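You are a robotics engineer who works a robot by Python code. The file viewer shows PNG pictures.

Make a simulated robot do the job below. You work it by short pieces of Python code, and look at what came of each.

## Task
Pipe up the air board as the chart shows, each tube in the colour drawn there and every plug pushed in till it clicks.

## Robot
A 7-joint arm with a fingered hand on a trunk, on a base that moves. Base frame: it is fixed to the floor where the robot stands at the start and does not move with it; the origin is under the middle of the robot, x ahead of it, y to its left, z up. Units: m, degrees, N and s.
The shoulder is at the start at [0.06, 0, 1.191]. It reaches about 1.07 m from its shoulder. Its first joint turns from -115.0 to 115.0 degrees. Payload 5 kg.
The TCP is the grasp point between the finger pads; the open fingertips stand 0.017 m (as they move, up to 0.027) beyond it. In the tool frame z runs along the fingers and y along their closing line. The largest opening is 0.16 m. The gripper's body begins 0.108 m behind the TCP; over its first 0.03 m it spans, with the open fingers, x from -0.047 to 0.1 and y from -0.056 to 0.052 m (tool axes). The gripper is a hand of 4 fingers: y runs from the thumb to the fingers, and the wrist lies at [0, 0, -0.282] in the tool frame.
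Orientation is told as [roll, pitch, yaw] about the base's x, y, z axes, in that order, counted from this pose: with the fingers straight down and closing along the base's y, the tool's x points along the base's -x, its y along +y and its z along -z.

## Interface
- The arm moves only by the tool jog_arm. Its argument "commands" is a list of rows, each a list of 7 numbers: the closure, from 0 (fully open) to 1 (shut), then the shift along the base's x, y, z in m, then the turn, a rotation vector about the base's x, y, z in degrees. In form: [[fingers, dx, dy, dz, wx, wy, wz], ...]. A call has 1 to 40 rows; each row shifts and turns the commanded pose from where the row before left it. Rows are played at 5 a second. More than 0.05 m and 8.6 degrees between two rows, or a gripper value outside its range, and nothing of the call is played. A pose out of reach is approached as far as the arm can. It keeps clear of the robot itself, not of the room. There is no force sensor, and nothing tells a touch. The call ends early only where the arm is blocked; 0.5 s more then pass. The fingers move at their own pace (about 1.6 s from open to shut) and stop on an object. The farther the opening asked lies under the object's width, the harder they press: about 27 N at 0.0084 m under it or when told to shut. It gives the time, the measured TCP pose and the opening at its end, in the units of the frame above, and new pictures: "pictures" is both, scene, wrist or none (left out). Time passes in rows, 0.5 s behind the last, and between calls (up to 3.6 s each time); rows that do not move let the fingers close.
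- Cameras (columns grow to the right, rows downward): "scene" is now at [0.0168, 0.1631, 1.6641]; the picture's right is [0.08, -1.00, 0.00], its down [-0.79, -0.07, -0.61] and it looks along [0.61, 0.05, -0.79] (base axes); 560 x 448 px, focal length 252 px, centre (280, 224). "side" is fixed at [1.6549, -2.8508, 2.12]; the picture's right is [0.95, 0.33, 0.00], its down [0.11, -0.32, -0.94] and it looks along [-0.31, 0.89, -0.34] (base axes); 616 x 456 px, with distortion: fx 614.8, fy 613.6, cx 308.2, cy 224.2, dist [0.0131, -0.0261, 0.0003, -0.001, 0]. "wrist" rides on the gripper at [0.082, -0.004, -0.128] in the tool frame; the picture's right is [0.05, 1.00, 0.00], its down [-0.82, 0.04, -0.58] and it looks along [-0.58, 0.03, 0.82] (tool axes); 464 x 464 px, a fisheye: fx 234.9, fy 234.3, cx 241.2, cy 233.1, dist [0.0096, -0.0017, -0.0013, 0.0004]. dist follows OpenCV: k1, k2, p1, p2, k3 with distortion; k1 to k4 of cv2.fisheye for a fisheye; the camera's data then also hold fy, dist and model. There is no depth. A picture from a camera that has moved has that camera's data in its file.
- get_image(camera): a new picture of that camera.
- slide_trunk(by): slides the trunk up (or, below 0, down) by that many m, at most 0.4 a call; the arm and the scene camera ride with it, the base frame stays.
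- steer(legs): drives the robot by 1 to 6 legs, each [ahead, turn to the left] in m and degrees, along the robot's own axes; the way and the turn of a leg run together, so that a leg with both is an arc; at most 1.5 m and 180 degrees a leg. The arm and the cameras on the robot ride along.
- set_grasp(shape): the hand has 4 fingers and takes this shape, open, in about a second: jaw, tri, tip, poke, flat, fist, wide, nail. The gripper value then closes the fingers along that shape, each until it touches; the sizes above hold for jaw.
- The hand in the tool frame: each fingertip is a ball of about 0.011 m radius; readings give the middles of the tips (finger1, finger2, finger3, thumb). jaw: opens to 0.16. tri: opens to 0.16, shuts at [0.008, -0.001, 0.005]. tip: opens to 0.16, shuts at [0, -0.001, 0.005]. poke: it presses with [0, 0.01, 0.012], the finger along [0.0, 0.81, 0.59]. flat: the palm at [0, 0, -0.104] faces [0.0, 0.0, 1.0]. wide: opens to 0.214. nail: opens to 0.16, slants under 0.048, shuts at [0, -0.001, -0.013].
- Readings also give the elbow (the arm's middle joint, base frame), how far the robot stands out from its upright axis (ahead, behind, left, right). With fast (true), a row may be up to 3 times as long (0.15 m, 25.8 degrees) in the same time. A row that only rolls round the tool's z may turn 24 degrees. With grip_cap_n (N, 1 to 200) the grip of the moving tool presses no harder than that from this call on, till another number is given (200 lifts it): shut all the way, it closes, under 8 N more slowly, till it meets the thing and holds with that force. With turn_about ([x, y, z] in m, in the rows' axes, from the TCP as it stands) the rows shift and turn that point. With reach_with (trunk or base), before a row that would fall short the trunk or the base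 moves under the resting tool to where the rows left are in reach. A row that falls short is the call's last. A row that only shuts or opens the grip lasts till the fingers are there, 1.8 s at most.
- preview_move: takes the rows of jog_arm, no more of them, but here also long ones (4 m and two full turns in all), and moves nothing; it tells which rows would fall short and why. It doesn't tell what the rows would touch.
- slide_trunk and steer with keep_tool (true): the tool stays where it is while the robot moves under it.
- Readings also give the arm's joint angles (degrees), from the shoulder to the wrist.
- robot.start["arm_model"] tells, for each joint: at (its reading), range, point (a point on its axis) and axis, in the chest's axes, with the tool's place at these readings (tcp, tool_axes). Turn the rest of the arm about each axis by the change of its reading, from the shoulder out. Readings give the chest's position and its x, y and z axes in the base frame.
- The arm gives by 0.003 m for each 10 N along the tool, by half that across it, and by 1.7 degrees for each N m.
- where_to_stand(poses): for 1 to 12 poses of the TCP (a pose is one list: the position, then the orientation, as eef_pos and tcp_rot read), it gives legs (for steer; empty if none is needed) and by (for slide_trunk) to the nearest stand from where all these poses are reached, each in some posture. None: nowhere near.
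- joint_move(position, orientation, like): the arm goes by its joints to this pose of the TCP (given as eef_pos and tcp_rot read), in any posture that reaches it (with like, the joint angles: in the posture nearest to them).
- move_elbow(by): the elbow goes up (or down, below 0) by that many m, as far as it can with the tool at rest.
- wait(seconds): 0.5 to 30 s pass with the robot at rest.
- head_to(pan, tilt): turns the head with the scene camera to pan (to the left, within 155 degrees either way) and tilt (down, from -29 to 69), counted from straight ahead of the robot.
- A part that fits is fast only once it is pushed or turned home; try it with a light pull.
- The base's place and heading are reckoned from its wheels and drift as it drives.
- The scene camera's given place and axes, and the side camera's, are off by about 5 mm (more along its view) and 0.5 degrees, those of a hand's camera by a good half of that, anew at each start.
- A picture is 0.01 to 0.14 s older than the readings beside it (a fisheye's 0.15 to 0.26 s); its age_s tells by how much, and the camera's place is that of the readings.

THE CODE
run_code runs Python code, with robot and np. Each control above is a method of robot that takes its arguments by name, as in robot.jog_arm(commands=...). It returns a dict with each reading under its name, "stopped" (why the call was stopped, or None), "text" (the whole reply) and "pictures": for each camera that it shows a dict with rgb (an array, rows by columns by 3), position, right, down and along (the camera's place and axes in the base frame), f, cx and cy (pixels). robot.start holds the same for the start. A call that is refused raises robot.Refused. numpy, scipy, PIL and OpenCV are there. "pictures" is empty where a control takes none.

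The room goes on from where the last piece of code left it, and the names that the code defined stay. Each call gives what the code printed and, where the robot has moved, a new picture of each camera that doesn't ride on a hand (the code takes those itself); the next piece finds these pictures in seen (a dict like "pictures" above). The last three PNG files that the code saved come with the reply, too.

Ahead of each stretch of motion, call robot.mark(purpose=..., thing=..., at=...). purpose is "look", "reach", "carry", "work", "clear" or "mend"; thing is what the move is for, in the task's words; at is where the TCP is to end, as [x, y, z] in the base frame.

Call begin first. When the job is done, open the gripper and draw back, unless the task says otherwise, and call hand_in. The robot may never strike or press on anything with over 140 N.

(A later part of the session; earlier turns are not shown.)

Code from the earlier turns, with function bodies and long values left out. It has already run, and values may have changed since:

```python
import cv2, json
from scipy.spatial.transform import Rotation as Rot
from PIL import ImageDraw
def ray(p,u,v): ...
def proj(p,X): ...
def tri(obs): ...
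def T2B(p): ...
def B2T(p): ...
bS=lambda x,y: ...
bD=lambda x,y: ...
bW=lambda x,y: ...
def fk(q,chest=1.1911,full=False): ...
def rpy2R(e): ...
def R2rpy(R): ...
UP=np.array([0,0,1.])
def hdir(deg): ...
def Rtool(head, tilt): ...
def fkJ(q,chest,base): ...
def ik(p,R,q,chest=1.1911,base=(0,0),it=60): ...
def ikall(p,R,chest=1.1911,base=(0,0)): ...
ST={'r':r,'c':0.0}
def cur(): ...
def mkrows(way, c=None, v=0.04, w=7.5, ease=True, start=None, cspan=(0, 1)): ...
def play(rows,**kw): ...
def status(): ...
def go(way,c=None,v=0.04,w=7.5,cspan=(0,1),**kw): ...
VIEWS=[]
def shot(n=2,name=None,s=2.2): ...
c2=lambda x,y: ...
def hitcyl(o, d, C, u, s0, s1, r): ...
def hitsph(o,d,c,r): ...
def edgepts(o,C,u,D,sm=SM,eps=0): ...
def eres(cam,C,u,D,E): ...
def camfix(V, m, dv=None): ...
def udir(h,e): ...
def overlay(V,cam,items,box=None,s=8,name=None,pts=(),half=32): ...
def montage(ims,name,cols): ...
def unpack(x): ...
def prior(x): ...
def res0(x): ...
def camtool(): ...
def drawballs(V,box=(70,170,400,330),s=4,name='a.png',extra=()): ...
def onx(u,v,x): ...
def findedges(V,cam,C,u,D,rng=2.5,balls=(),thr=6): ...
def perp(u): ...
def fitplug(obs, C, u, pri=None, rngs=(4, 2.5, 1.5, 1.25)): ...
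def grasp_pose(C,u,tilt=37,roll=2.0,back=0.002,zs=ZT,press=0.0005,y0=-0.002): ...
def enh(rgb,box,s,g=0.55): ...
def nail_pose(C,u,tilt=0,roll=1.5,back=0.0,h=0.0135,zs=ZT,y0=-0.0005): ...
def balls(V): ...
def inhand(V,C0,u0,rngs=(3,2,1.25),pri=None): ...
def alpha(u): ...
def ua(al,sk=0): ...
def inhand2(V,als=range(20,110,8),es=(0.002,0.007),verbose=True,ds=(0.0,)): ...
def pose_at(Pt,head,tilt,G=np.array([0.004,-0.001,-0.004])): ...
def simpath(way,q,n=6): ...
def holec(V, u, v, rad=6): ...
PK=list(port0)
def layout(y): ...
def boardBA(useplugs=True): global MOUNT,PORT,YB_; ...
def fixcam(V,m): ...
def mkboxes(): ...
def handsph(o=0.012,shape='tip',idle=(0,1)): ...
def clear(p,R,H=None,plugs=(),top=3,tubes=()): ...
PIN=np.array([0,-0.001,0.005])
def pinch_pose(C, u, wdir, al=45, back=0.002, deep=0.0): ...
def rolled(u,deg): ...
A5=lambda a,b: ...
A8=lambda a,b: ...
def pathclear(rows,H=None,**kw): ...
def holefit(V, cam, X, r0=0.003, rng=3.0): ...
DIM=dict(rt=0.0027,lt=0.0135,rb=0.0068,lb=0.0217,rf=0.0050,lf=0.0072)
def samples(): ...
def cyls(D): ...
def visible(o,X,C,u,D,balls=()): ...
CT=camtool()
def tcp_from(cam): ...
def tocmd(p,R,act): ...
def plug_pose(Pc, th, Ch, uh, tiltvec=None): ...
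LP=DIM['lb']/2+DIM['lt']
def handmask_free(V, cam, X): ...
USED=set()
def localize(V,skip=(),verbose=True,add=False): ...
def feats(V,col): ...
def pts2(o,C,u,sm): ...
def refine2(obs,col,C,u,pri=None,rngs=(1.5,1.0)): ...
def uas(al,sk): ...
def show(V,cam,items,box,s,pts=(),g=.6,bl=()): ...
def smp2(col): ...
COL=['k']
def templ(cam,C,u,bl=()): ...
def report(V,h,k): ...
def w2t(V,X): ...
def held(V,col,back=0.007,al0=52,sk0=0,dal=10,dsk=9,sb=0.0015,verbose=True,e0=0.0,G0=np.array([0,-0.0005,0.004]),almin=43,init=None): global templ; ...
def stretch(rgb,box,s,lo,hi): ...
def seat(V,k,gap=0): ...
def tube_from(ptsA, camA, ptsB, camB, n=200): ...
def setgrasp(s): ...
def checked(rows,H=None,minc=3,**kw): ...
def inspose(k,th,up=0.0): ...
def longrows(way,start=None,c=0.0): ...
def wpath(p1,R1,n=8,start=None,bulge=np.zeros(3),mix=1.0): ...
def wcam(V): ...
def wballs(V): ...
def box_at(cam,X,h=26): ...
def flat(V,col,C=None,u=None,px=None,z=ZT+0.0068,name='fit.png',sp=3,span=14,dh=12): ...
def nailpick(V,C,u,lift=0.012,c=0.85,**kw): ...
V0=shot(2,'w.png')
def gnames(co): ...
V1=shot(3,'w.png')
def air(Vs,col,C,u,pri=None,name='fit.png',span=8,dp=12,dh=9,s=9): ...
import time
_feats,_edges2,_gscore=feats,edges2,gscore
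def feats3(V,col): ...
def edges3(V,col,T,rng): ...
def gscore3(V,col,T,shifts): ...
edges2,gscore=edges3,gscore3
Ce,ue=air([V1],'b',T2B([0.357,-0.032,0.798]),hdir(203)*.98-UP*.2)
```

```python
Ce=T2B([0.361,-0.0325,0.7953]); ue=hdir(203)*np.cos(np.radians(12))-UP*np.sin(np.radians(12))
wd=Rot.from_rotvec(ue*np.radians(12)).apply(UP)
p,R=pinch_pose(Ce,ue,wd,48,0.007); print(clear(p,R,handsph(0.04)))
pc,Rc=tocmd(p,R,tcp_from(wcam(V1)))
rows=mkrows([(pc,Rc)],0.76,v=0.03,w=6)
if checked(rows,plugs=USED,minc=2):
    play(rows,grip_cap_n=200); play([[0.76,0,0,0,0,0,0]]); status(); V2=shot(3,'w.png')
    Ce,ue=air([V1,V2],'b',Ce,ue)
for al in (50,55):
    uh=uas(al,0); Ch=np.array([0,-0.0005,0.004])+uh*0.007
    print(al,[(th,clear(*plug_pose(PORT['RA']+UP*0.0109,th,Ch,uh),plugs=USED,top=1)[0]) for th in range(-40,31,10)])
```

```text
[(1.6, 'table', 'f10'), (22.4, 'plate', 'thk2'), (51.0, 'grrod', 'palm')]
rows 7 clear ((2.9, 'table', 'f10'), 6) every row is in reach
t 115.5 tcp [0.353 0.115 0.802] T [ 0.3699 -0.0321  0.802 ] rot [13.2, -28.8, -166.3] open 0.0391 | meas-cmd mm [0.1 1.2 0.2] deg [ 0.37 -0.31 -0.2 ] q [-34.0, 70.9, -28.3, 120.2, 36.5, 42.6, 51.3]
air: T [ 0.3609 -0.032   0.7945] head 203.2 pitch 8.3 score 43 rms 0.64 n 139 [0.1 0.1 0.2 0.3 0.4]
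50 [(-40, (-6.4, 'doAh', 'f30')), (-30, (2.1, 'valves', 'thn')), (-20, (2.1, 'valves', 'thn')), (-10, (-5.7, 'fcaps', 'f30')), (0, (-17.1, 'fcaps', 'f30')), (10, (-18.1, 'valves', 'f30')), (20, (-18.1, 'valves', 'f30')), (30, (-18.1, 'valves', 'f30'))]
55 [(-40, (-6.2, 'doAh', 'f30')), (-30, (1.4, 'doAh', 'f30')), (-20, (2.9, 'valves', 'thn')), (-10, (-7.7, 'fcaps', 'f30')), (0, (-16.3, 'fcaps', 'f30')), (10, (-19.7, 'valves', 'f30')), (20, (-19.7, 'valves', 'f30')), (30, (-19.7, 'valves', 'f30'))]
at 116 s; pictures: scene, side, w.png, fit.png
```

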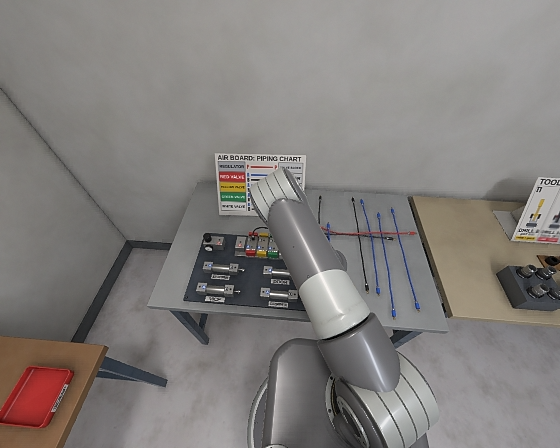

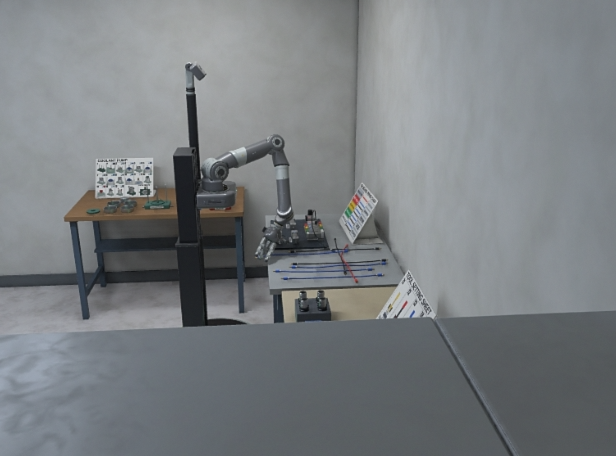

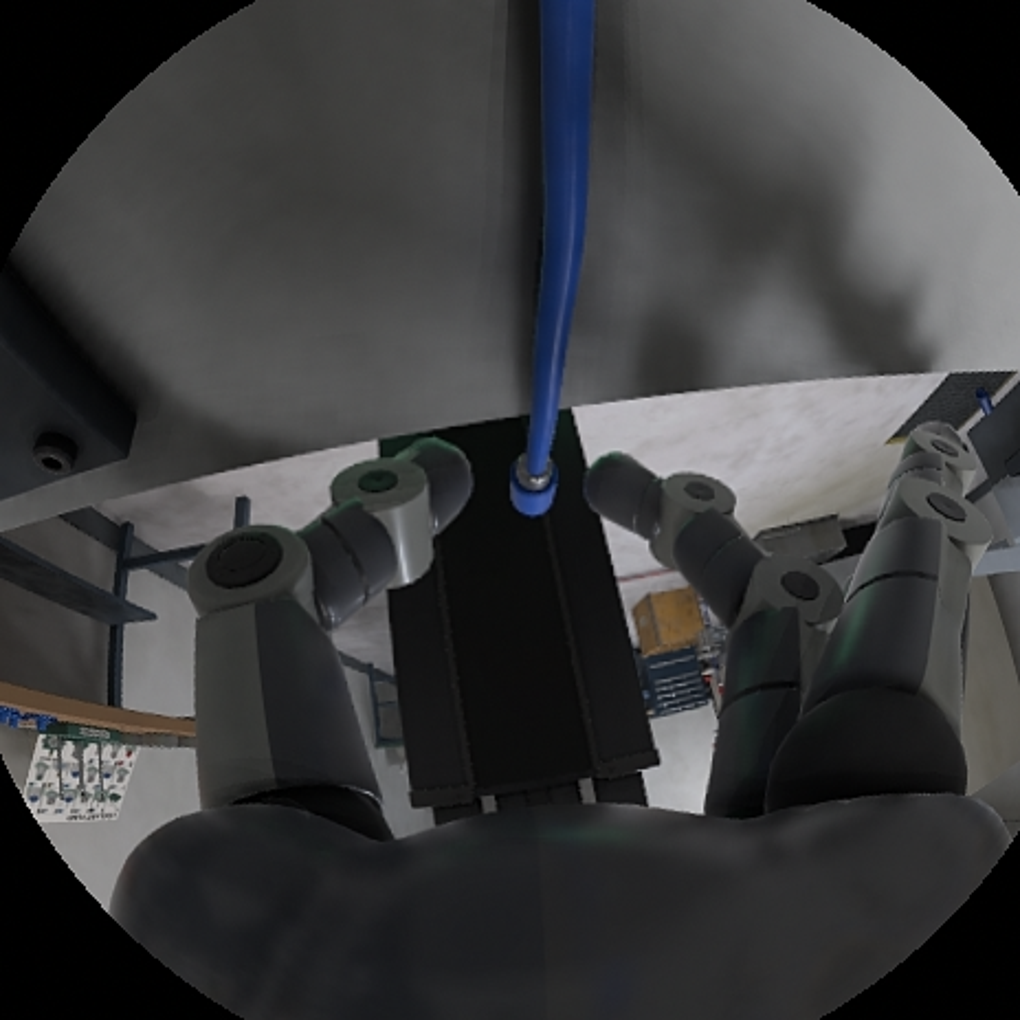

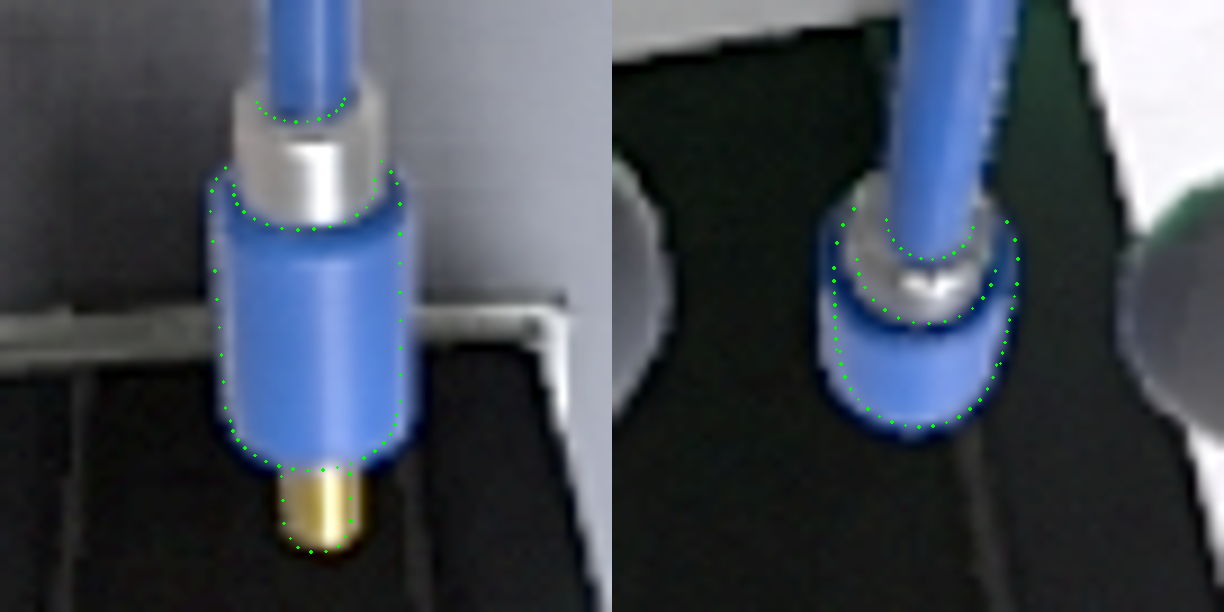

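```python
def lastview(V,col,C,u):
    # keep the depth from two views, take the place across the view from the last one
    cam=wcam(V); d0=np.linalg.norm(C-cam['position']); u0=u.copy(); COL[0]=col
    C,u,sd,rms,n=refine2([(V,cam,wballs(V))],col,C,u,pri=lambda c,v:np.r_[(np.linalg.norm(c-cam['position'])-d0)/.0002,np.degrees(v-u0)/1.0],rngs=(2.0,1.5,1.0))
    p,R=tcp_from(cam); Ct=(C-p)@R-PIN; ut=u@R; nn=np.array([ut[2],0,-ut[0]]); nn/=np.linalg.norm(nn)
    print('in tool: alpha %.1f skew %.1f | e %.1f back %.1f y %.1f  rms %.2f'%(alpha(ut),np.degrees(np.arcsin(ut[1])),Ct@nn*1e3,Ct@ut*1e3,(Ct[1]-ut[1]*(Ct@ut))*1e3,rms))
    return C,u
Ce2,ue2=lastview(V2,'b',Ce,ue); print(V2['tips'])
show(V2,wcam(V2),[(Ce2,ue2)],box_at(wcam(V2),Ce2,34),10).save('fit.png')
```

```text
in tool: alpha 52.3 skew 0.5 | e 0.8 back 5.6 y -0.6  rms 0.55
[[ 0.0303  0.123  -0.0136]
 [ 0.0002  0.0285  0.0064]
 [-0.0301  0.1252 -0.0148]
 [-0.0003 -0.0321  0.0039]]
at 116 s; pictures: fit.png
```

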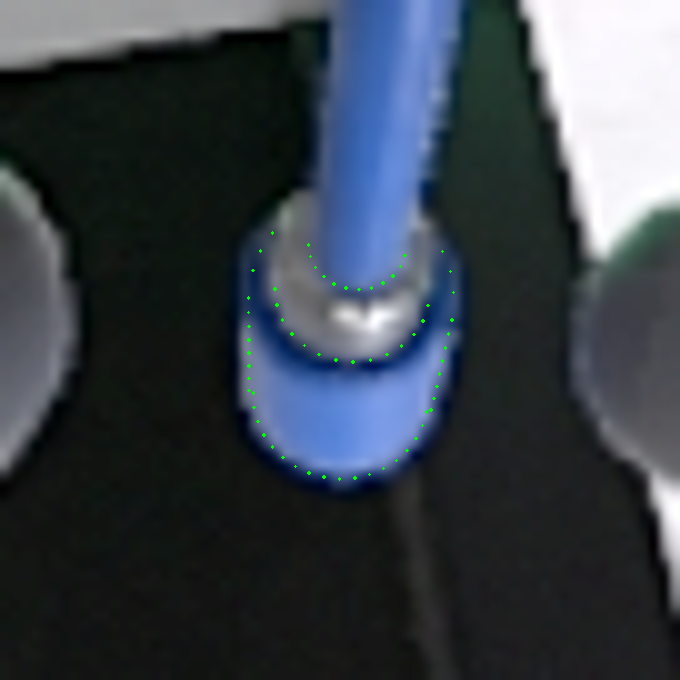

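```python
def pinch(V,C,u,back=0.007,c1=0.86):
    p,R=tcp_from(wcam(V)); d=(C-u*back)-(p+R@PIN)
    play([[c1]+list(map(float,d))+[0,0,0],[c1,0,0,0,0,0,0],[1,0,0,0,0,0,0]],grip_cap_n=200); status()
pinch(V2,Ce2,ue2)
V=shot(3,'w.png'); print(V['tips'])
h=held(V,'b',al0=52); show(V,CT,[h],np.array([205,185,285,265]),10,bl=balls(V)).save('fit.png')
```

```text
t 117.7 tcp [0.3546 0.1145 0.8005] T [ 0.3711 -0.0332  0.8005] rot [13.2, -29.0, -166.3] open 0.0119 | meas-cmd mm [ 0.5 -0.2 -0.5] deg [ 0.33 -0.12 -0.2 ] q [-34.0, 71.1, -28.4, 119.8, 36.4, 42.8, 51.4]
[[ 0.0307  0.1102 -0.0032]
 [ 0.0004  0.0149  0.0051]
 [-0.0299  0.1115 -0.0042]
 [ 0.     -0.016   0.0032]]
held: alpha 49.5 skew 2.2 e -1.6 back 7.0 tip [-24.8  -0.3  23.2] score 19 rms 0.42 n 40 [0.3 0.1 0.4 0.7 0.7]
at 118 s; pictures: scene, side, w.png, fit.png
```

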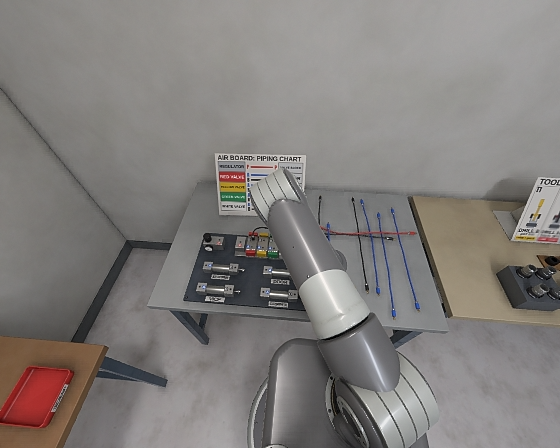

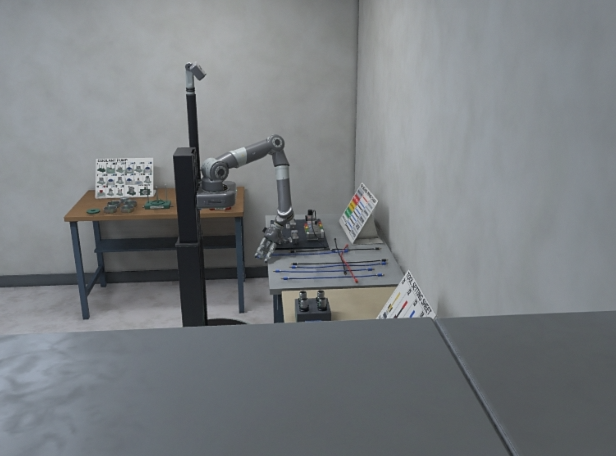

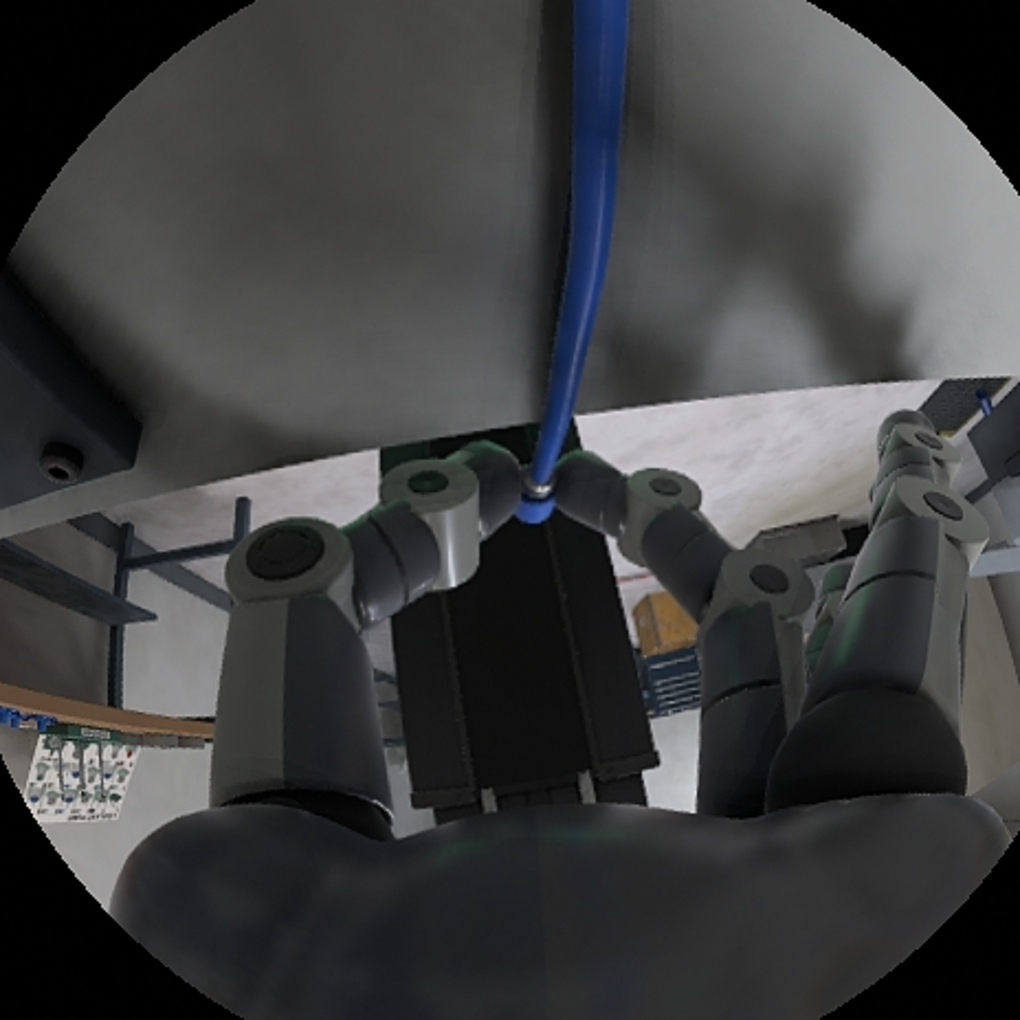

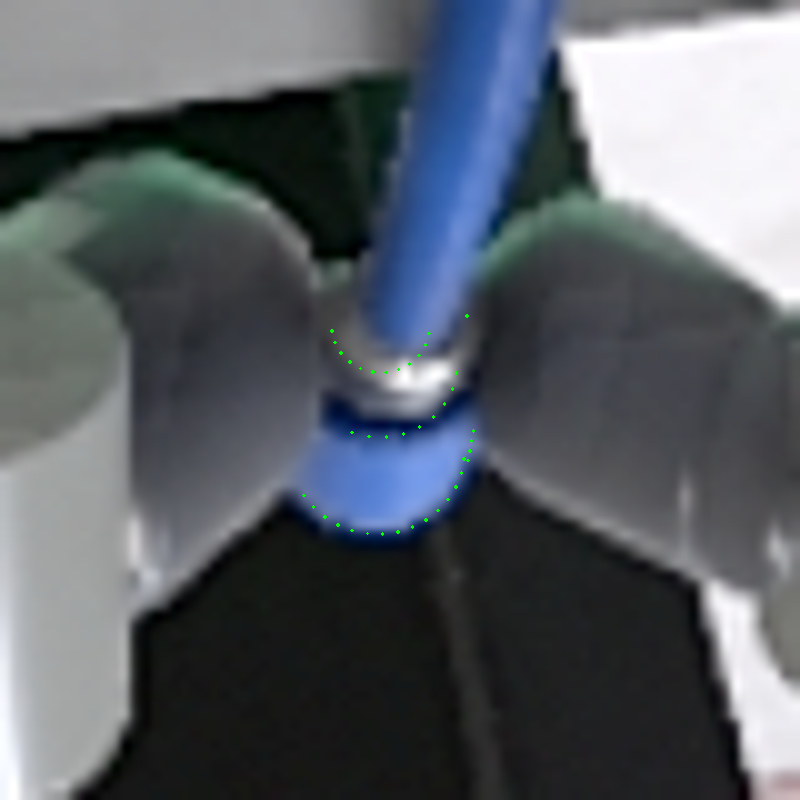

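```python
G0=np.array([0,-0.0005,0.004])
def hold0(al=54,sk=-3): 
    u=uas(al,sk); return G0+u*0.007,u
def spline(way,n=5,start=None):
    from scipy.interpolate import CubicSpline
    from scipy.spatial.transform import RotationSpline
    W=[start or ST['cmd']]+list(way); P=np.array([p for p,_ in W]); Rs=Rot.from_matrix([R for _,R in W])
    s=np.r_[0,np.cumsum([max(np.linalg.norm(P[i+1]-P[i])/.04,np.degrees((Rs[i+1]*Rs[i].inv()).magnitude())/7.5) for i in range(len(way))])]
    cs=CubicSpline(s,P,bc_type='natural'); rs=RotationSpline(s,Rs)
    return [(cs(x),rs(x).as_matrix()) for x in np.linspace(0,s[-1],n*len(way)+1)[1:]]
TH=-21; h=hold0(54,-3)
pt,Rt=plug_pose(PORT['RA']+UP*(LP+0.008),TH,*h)
robot.mark(purpose='carry',thing='blue plug to red valve port A',at=[float(x) for x in plug_pose(PORT['RA']+UP*0.0109,TH,*h)[0]])
way=spline([pose_at([0.41,-0.015,0.865],200,18),pose_at([0.53,0.14,0.935],194,-14),pose_at([0.645,0.29,0.935],185,-45),(pt,Rt)])
rows=mkrows(way,v=0.035,w=6.5)
print([np.round(B2T(p),3).tolist() for p,_ in way[::2]])
ok=checked(rows,H=handsph(0.012,idle=(0,1)),plugs=USED)
```

```text
[[0.38, -0.03, 0.821], [0.401, -0.019, 0.858], [0.427, 0.006, 0.885], [0.457, 0.044, 0.904], [0.49, 0.089, 0.918], [0.526, 0.138, 0.93], [0.562, 0.186, 0.941], [0.597, 0.231, 0.946], [0.629, 0.27, 0.94], [0.656, 0.302, 0.916]]
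rows 17 clear ((2.3, 'table', 'f10'), 0) every row is in reach
at 118 s; pictures: scene, side
```

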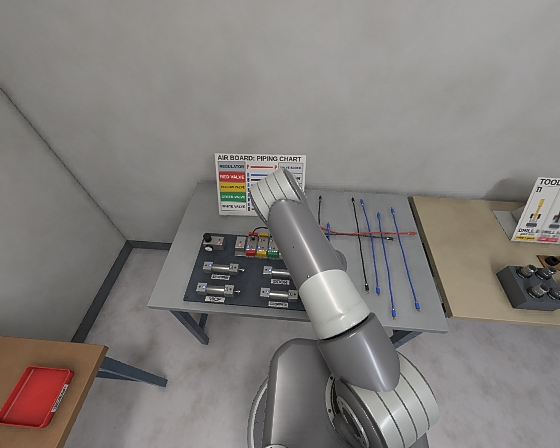

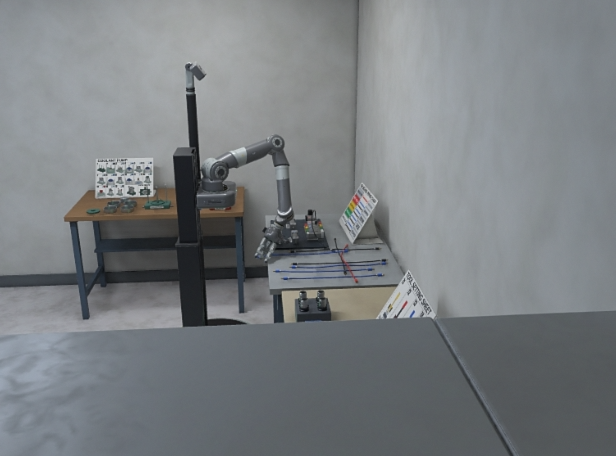

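```python
play(rows); status(); V=shot(4,'w.png'); localize(V,skip=('RA',))
h=held(V,'b',al0=55,sk0=-3); report(V,h,'RA')
def ringshow(V,h,k,name='fit.png',s=14,box=np.array([218,198,270,256])):
    a=np.linspace(0,2*np.pi,24,endpoint=False); ring=PORT[k]+0.0035*np.c_[np.cos(a),np.sin(a),0*a]
    I0=enh(V['rgb'],box,s,g=.6); I=show(V,CT,[h],box,s,bl=balls(V)); d=ImageDraw.Draw(I)
    for q in (proj(V['cam'],ring)-box[:2]+.5)*s: d.ellipse([q[0]-1.5,q[1]-1.5,q[0]+1.5,q[1]+1.5],fill=(255,0,255))
    montage([I0,I],name,2)
ringshow(V,h,'RA')
```

```text
t 121.8 tcp [0.4914 0.5519 0.8981] T [0.668  0.316  0.8981] rot [4.9, 54.0, -171.7] open 0.0118 | meas-cmd mm [ 0.5  0.  -0.9] deg [ 0.13 -0.09  0.16] q [-52.1, 65.2, 0.2, 97.4, 102.2, -59.8, 80.9]
loc {'regP': [-0.0, 0.0], 'YB': [0.1, 0.1], 'GB': [0.0, -0.1], 'GA': [-0.2, -0.1], 'WB': [0.1, 0.1]} dv [-0.02  0.68 -0.24  0.01  0.09 -0.02]
held: alpha 54.5 skew -2.0 e -0.1 back 7.0 tip [-25.6  -2.   22.1] score 14 rms 0.38 n 32 [0.3 0.2 0.4 1.  0.7]
tip-hole (a,b,z) mm [0.  1.3 6.9] lean (a,b) deg [-0.7 -0.7]
at 123 s; pictures: scene, side, w.png, fit.png
```

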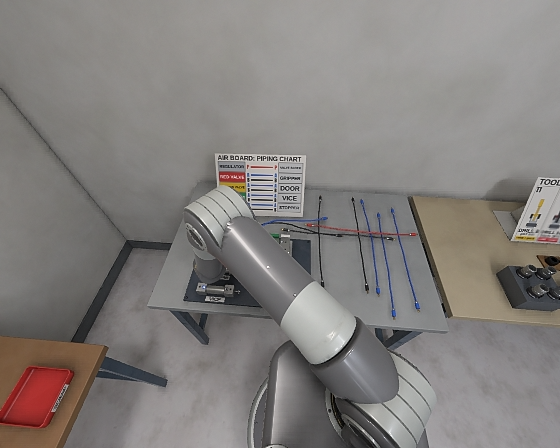

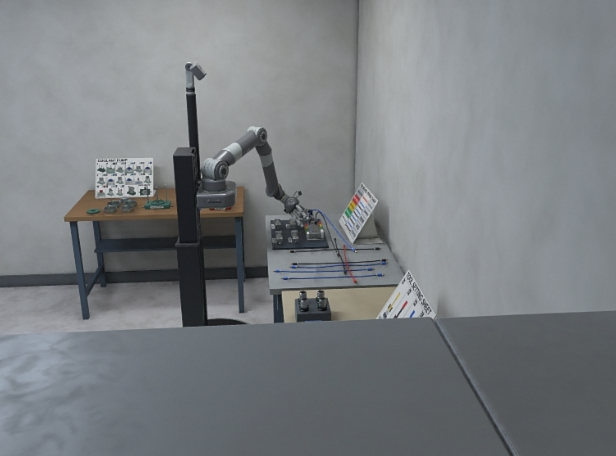

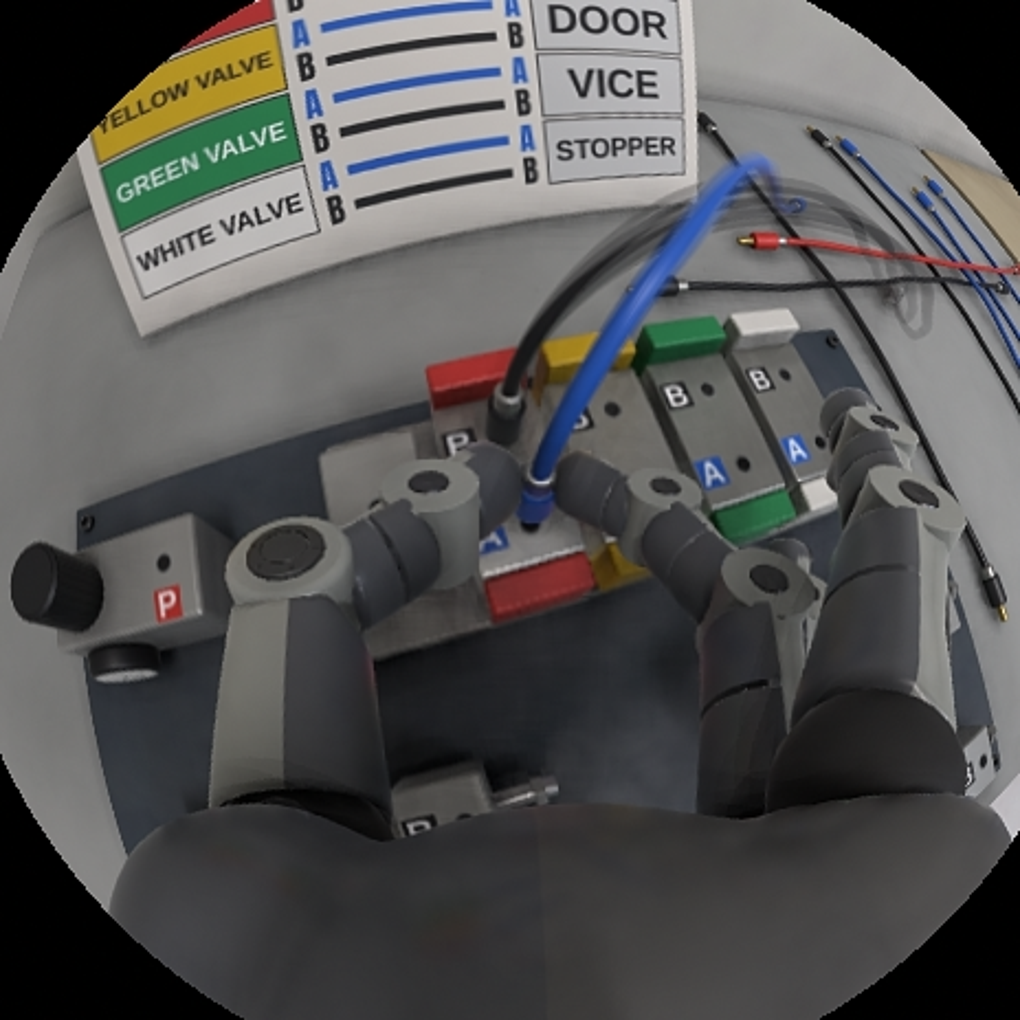

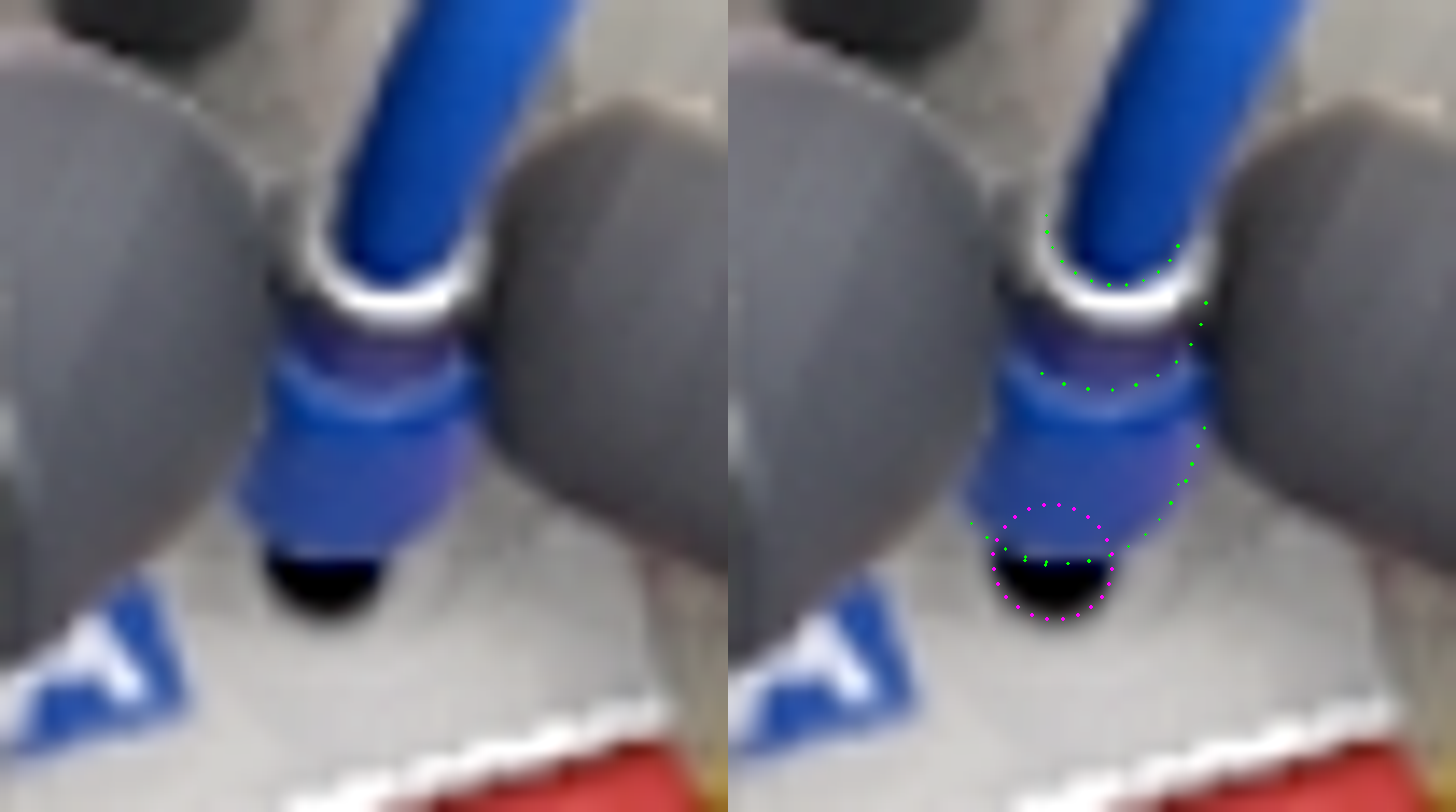

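```python
def align(V,h,k,th,up=0.0015,straight=True,off=np.zeros(3)):
    act=tcp_from(V['cam'])
    if straight: p,R=plug_pose(PORT[k]+off+UP*(LP+up),th,*h)
    else: R=act[1]; p=PORT[k]+off+UP*up-R@(h[0]+h[1]*LP)
    pc,Rc=tocmd(p,R,act); return go([(pc,Rc)],v=0.008,w=4)
def look(col,k,al0=55,sk0=-3,n=3,name='fit.png',skip=(),**kw):
    V=shot(n,'w.png'); localize(V,skip=(k,)+tuple(skip)); h=held(V,col,al0=al0,sk0=sk0,**kw); report(V,h,k); ringshow(V,h,k,name); V['h']=h; return V,h
align(V,h,'RA',TH)
V,h=look('b','RA')
```

```text
t 124.9 tcp [0.4916 0.5497 0.8925] T [0.6673 0.3139 0.8925] rot [3.9, 54.2, -173.5] open 0.0118 | meas-cmd mm [ 0.4 -0.5 -1.1] deg [-0.19  0.14 -0.03] q [-52.4, 66.1, -0.1, 96.9, 102.6, -60.0, 82.3]
loc {'regP': [0.0, -0.0], 'YB': [-0.0, 0.0], 'GB': [0.1, 0.0], 'GA': [-0.1, 0.0], 'WB': [0.0, -0.1]} dv [-0.    0.74 -0.71  0.    0.05 -0.04]
held: alpha 63.3 skew -5.0 e 2.4 back 7.0 tip [-26.9  -2.8  20.2] score 13 rms 0.35 n 34 [0.3 0.2 0.5 1.2 0.7]
tip-hole (a,b,z) mm [-2.   1.2  1.4] lean (a,b) deg [-7.4  5.8]
at 125 s; pictures: scene, side, w.png, fit.png
```

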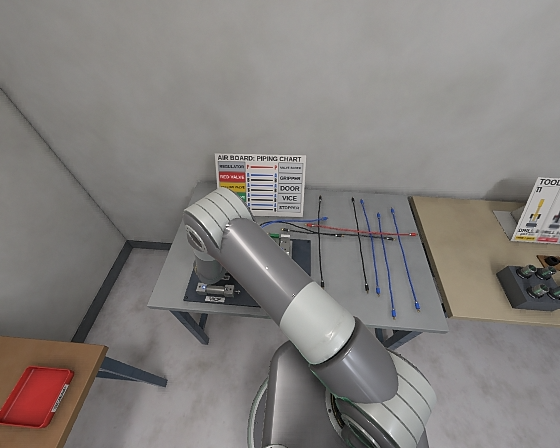

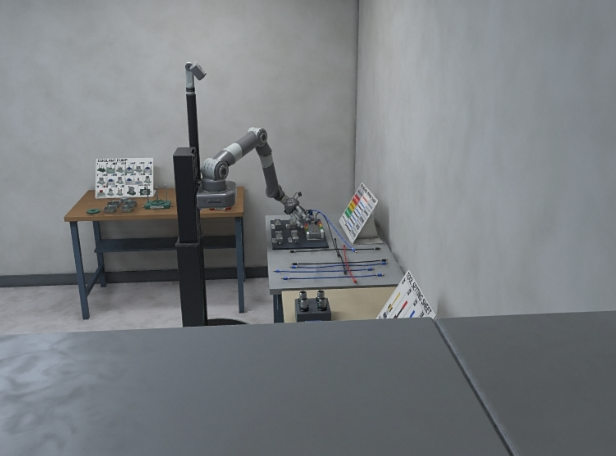

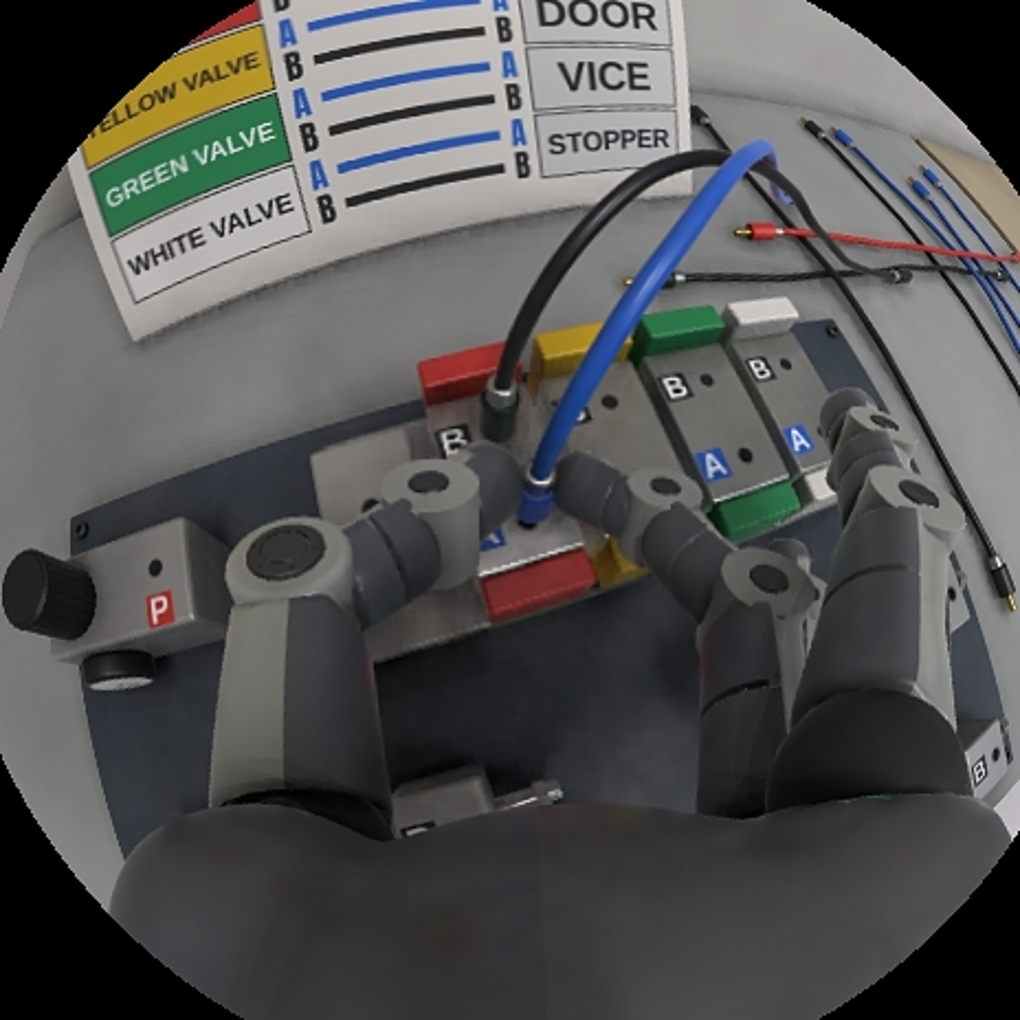

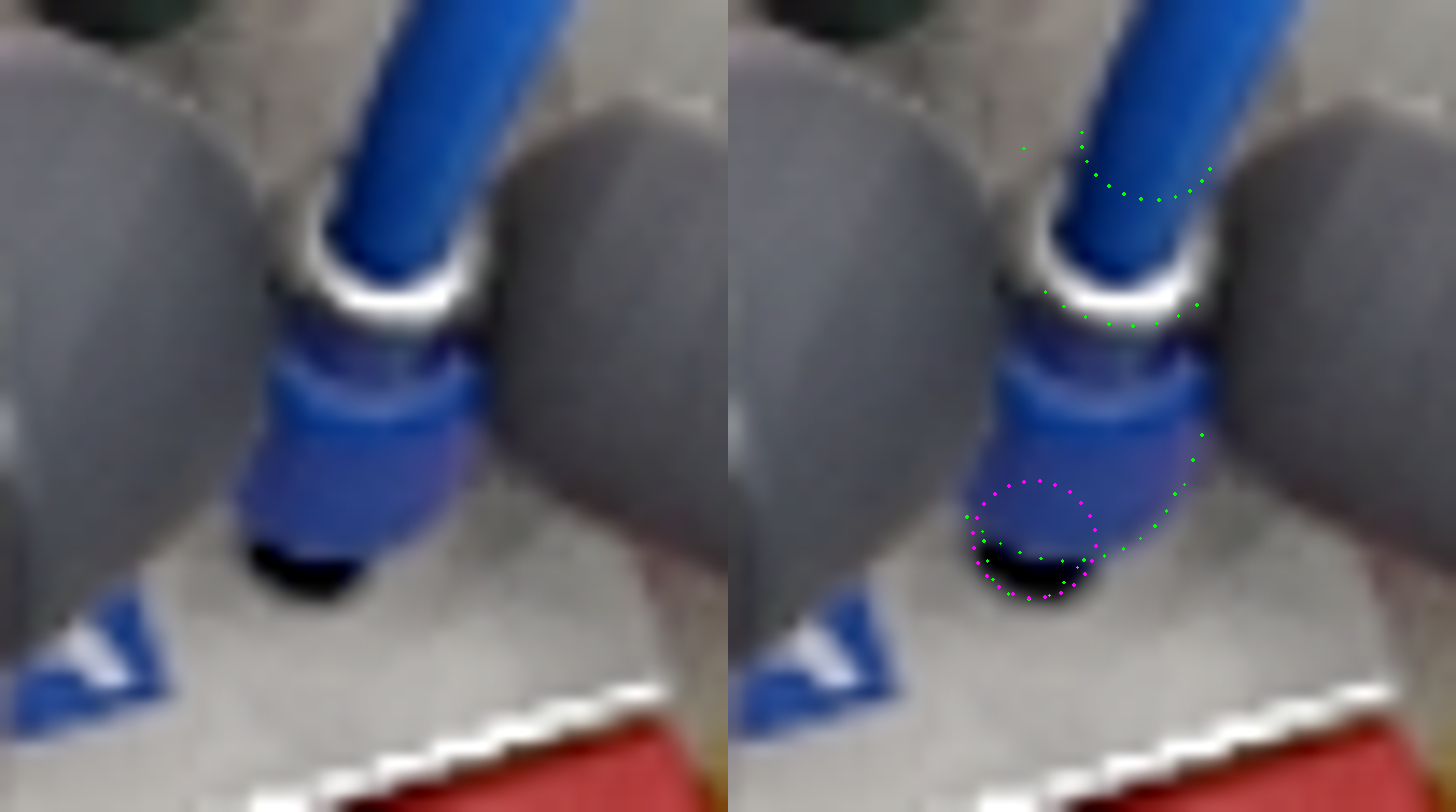

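```python
SS=4; ANG=np.linspace(0,2*np.pi,28,endpoint=False)
def ringpts(c,u,r):
    e1,e2=perp(u); return c+r*(np.cos(ANG)[:,None]*e1+np.sin(ANG)[:,None]*e2)
def fillp(uv,box,hull=True):
    q=((uv-box[:2]+.5)*SS-.5)*16; q=np.round(q).astype(np.int32)
    if hull: q=cv2.convexHull(q)
    m=np.zeros(((box[3]-box[1])*SS,(box[2]-box[0])*SS),np.uint8); cv2.fillConvexPoly(m,q,255,cv2.LINE_AA,4); return m.astype(np.float32)/255
def dn(m): return cv2.resize(m,None,fx=1/SS,fy=1/SS,interpolation=cv2.INTER_AREA)
RD=dict(rt=.0027,rb=.0068,rf=.005,ru=.003,ch=.0006,er=.00012)
def layers(cam,C,u,uf,ut,box):
    h=DIM['lb']/2; P=lambda c,v,r:proj(cam,ringpts(c,v,r-RD['er'])); B=C-u*h; F=B-uf*DIM['lf']; ch=RD['ch']
    pin=np.r_[P(C+u*h,u,RD['rt']),P(C+u*(LP-.0008),u,RD['rt']),P(C+u*LP,u,RD['rt']-.0006)]
    body=np.r_[P(C+u*h,u,RD['rb']-ch),P(C+u*(h-ch),u,RD['rb']),P(B+u*ch,u,RD['rb']),P(B,u,RD['rb']-ch)]
    L=[fillp(pin,box),fillp(body,box),fillp(P(B+u*ch*.5,u,RD['rb']-ch*.5),box),fillp(np.r_[P(B,uf,RD['rf']),P(F,uf,RD['rf'])],box),fillp(P(F,uf,RD['rf']),box),fillp(np.r_[P(F,ut,RD['ru']),P(F-ut*.03,ut,RD['ru'])],box)]
    out=[]; occ=np.zeros_like(L[0])
    for m in L[::-1]: v=m*(1-occ); out.append(dn(v)); occ=occ+v
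    ax=[(C+u*h,C+u*LP,RD['rt']),(B,C+u*h,RD['rb']),(B,C+u*h,RD['rb']),(F,B,RD['rf']),(F,B,RD['rf']),(F-ut*.015,F,RD['ru'])]
    return out[::-1],dn(occ),ax
def rfit(V,col,C,u,cam=None,box=None,bl=None,pri=None,uf=None,ut=None,holes=(),it=12,band=3.0,M=None,ret=False):
    cam=cam or CT; box=box_at(cam,C-u*.002,27) if box is None else box; bl=balls(V) if bl is None else bl
    ycc=cv2.cvtColor(V['rgb'],cv2.COLOR_RGB2YCrCb).astype(np.float32)[box[1]:box[3],box[0]:box[2]]; ycc[...,0]=np.sqrt(ycc[...,0]+10)*18
    Hh,Ww=ycc.shape[:2]; Y,X=np.mgrid[box[1]:box[3],box[0]:box[2]].astype(np.float32); uf=u.copy() if uf is None else uf; ut=uf.copy() if ut is None else ut
    if M is None:
        L,occ,ax=layers(cam,C,u,uf,ut,box); M=cv2.distanceTransform((sum(L[:5])<.5).astype(np.uint8),cv2.DIST_L2,5)<=band
        for c,r in bl:
            d=c-cam['position']; D=np.linalg.norm(d); M&=dn(fillp(proj(cam,ringpts(c-d/D*r*r/D,d/D,r)),box))<.05
    gs=6; BG=[np.maximum(1-np.abs(X-x)/gs,0)*np.maximum(1-np.abs(Y-y)/gs,0) for x in np.arange(box[0],box[2]+gs,gs) for y in np.arange(box[1],box[3]+gs,gs)]; BG=[b for b in BG if b[M].sum()>.3]
    HM=np.zeros((Hh,Ww),np.float32)
    for uv in holes: HM=np.maximum(HM,dn(fillp(uv,box)))
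    BG=np.stack(BG+[HM*0],-1).astype(np.float32); nb=BG.shape[-1]; BG*=(1-HM)[...,None]; BG[...,-1]=HM
    dat=ycc[M]; W=np.ones((M.sum(),3),np.float32); e1,e2=perp(u); C0,u0,uf0,ut0=C,u,uf,ut
    def un(x):
        f=lambda v,a,b:(lambda w:w/np.linalg.norm(w))(v+np.radians(a)*e1+np.radians(b)*e2)
        return C0+x[:3]*1e-3,f(u0,x[3],x[4]),f(uf0,x[3]+x[5],x[4]+x[6]),f(ut0,x[3]+x[5]+x[7],x[4]+x[6]+x[8])
    def model(x,full=False):
        c,v,vf,vt=un(x); L,occ,ax=layers(cam,c,v,vf,vt,box); A=[]
        for k,(m,(a,b,r)) in enumerate(zip(L,ax)):
            qa,qb=proj(cam,a),proj(cam,b); t=(qb-qa)/np.linalg.norm(qb-qa); rp=r*235/np.linalg.norm(a-cam['position']); s=np.clip(((X-qa[0])*t[1]-(Y-qa[1])*t[0])/rp,-1.2,1.2)
            A+=[m,m*s,m*(s*s-.33)]
        A=np.concatenate([np.stack(A,-1).astype(np.float32),BG*(1-occ)[...,None]],-1); out=[]; img=[]
        lam=np.r_[np.tile([.02,.4,.6],6),np.full(nb,.15)]
        for chs,sg in (((0,),.55),((1,2),1.05)):
            Ab=cv2.GaussianBlur(A,(0,0),sg); Am=Ab[M]
            for c_ in chs:
                w=W[:,c_]; mu=np.median(dat[:,c_]) if c_==0 else 128; Aw=Am*w[:,None]; co=np.linalg.solve(Aw.T@Aw+np.diag(lam**2),Aw.T@((dat[:,c_]-mu)*w)); out.append((Am@co+mu-dat[:,c_])); img.append(Ab@co+mu)
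        E=np.stack(out,1)*np.array([1,1.5,1.5])/7
        pr=np.r_[np.degrees(vf-v)/3.0,np.degrees(vt-vf)/7,pri(c,v) if pri else []]*2.0
        return (E,pr,np.stack(img,-1)) if full else (E,pr)
    x=np.zeros(9); st=np.array([.15,.15,.15,.6,.6,1.5,1.5,1.5,1.5]); cost=lambda E,pr:4*np.log1p(E*E/4).sum()+(pr**2).sum()
    E,pr=model(x); mu_=.02
    for i in range(it):
        W=(1/np.sqrt(1+E*E/4)).astype(np.float32); E,pr=model(x); c0=cost(E,pr); r0=np.r_[(E*W).ravel(),pr]
        J=np.stack([(np.r_[(lambda o:np.r_[(o[0]*W).ravel(),o[1]])(model(x+np.eye(9)[j]*st[j]))]-r0)/st[j] for j in range(9)],1); Hs=J.T@J; ok=False
        for k in range(4):
            dx=-np.linalg.solve(Hs+mu_*np.diag(np.diag(Hs))*.1+1e-3*np.eye(9),J.T@r0)*(1.6 if k==0 else 1); E2,pr2=model(x+dx)
            if cost(E2,pr2)<c0: x=x+dx; E,pr=E2,pr2; ok=True; mu_*=.5; break
            mu_*=6
        if not ok or np.abs(dx/st).max()<.12: break
    E,pr,img=model(x,True); c,v,vf,vt=un(x); img[...,0]=(img[...,0]/18)**2-10
    rgb=cv2.cvtColor(np.clip(img,0,255).astype(np.uint8),cv2.COLOR_YCrCb2RGB); full=V['rgb'].copy(); full[box[1]:box[3],box[0]:box[2]][M]=rgb[M]
    return dict(C=c,u=v,uf=vf,ut=vt,cost=cost(E,pr),n=int(M.sum()),img=full,box=box,M=M)
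def hdesc(C,u): 
    nn=np.array([u[2],0,-u[0]]); return 'alpha %.1f skew %.1f e %.1f back %.1f y %.1f tip %s'%(alpha(u),np.degrees(np.arcsin(u[1])),(C-G0)@nn*1e3,(C-G0)@u*1e3,((C-G0)[1]-u[1]*((C-G0)@u))*1e3,np.round((C+u*LP)*1e3,1))
def held2(V,col,starts=((51,-3),(56,-3),(61,-3)),back=0.007,sb=.0015,se=.001,k=None,verbose=True,init=None):
    pri=lambda c,v:[((c-G0)@v-back)/sb*2,(c-G0)@np.array([v[2],0,-v[0]])/se]
    holes=[proj(V['cam'],ringpts(PORT[q],UP,.0034)) for q in PK if q not in USED] if 'cam' in V else []
    bl=[(V['tips'][1],.0112),(V['tips'][3],.0128)]; box=np.array([216,196,272,256]); res=[]; M=None
    u=uas(*starts[len(starts)//2]); M=rfit(V,col,G0+u*back,u,box=box,bl=bl,it=0,band=4.5)['M']
    for s in (starts if init is None else [init]):
        if init is None: u=uas(*s); C=G0+u*back
        else: C,u=s
        f=rfit(V,col,C,u,box=box,bl=bl,pri=pri,holes=holes,M=M); res.append(f)
        if verbose: print('  ',hdesc(f['C'],f['u']),'cost %.0f'%f['cost'],f['n'])
    f=min(res,key=lambda f:f['cost']); V['fit']=f; return f['C'],f['u']
t0=time.time(); ims=[]
for W_ in VIEWS[-2:]:
    hh=held2(W_,'b'); report(W_,hh,'RA'); f=W_['fit']; ims+=[enh(W_['rgb'],f['box'],9,.6),enh(f['img'],f['box'],9,.6),show(W_,CT,[hh],f['box'],9)]
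print(time.time()-t0); montage(ims,'fit.png',3)
```

```text
alpha 53.2 skew -3.1 e 0.1 back 7.5 y 0.2 tip [-25.4  -2.   23.2] cost 375 542
   alpha 53.6 skew -3.0 e 0.2 back 7.5 y 0.2 tip [-25.5  -1.9  23.1] cost 382 542
   alpha 60.2 skew -4.3 e 1.7 back 6.7 y 0.5 tip [-26.1  -2.3  20.9] cost 708 542
tip-hole (a,b,z) mm [0.9 1.  6.4] lean (a,b) deg [ 0.9 -0.1]
   alpha 53.3 skew -3.0 e 0.1 back 7.6 y 0.1 tip [-25.5  -2.1  23.1] cost 455 542
   alpha 53.3 skew -2.9 e 0.1 back 7.4 y 0.1 tip [-25.3  -2.   23.1] cost 461 542
   alpha 61.2 skew -4.4 e 2.1 back 7.0 y 0.5 tip [-26.5  -2.4  20.9] cost 797 542
tip-hole (a,b,z) mm [ 0.8 -0.6  0.9] lean (a,b) deg [1.2 0.5]
6.367645502090454
at 125 s; pictures: fit.png
```

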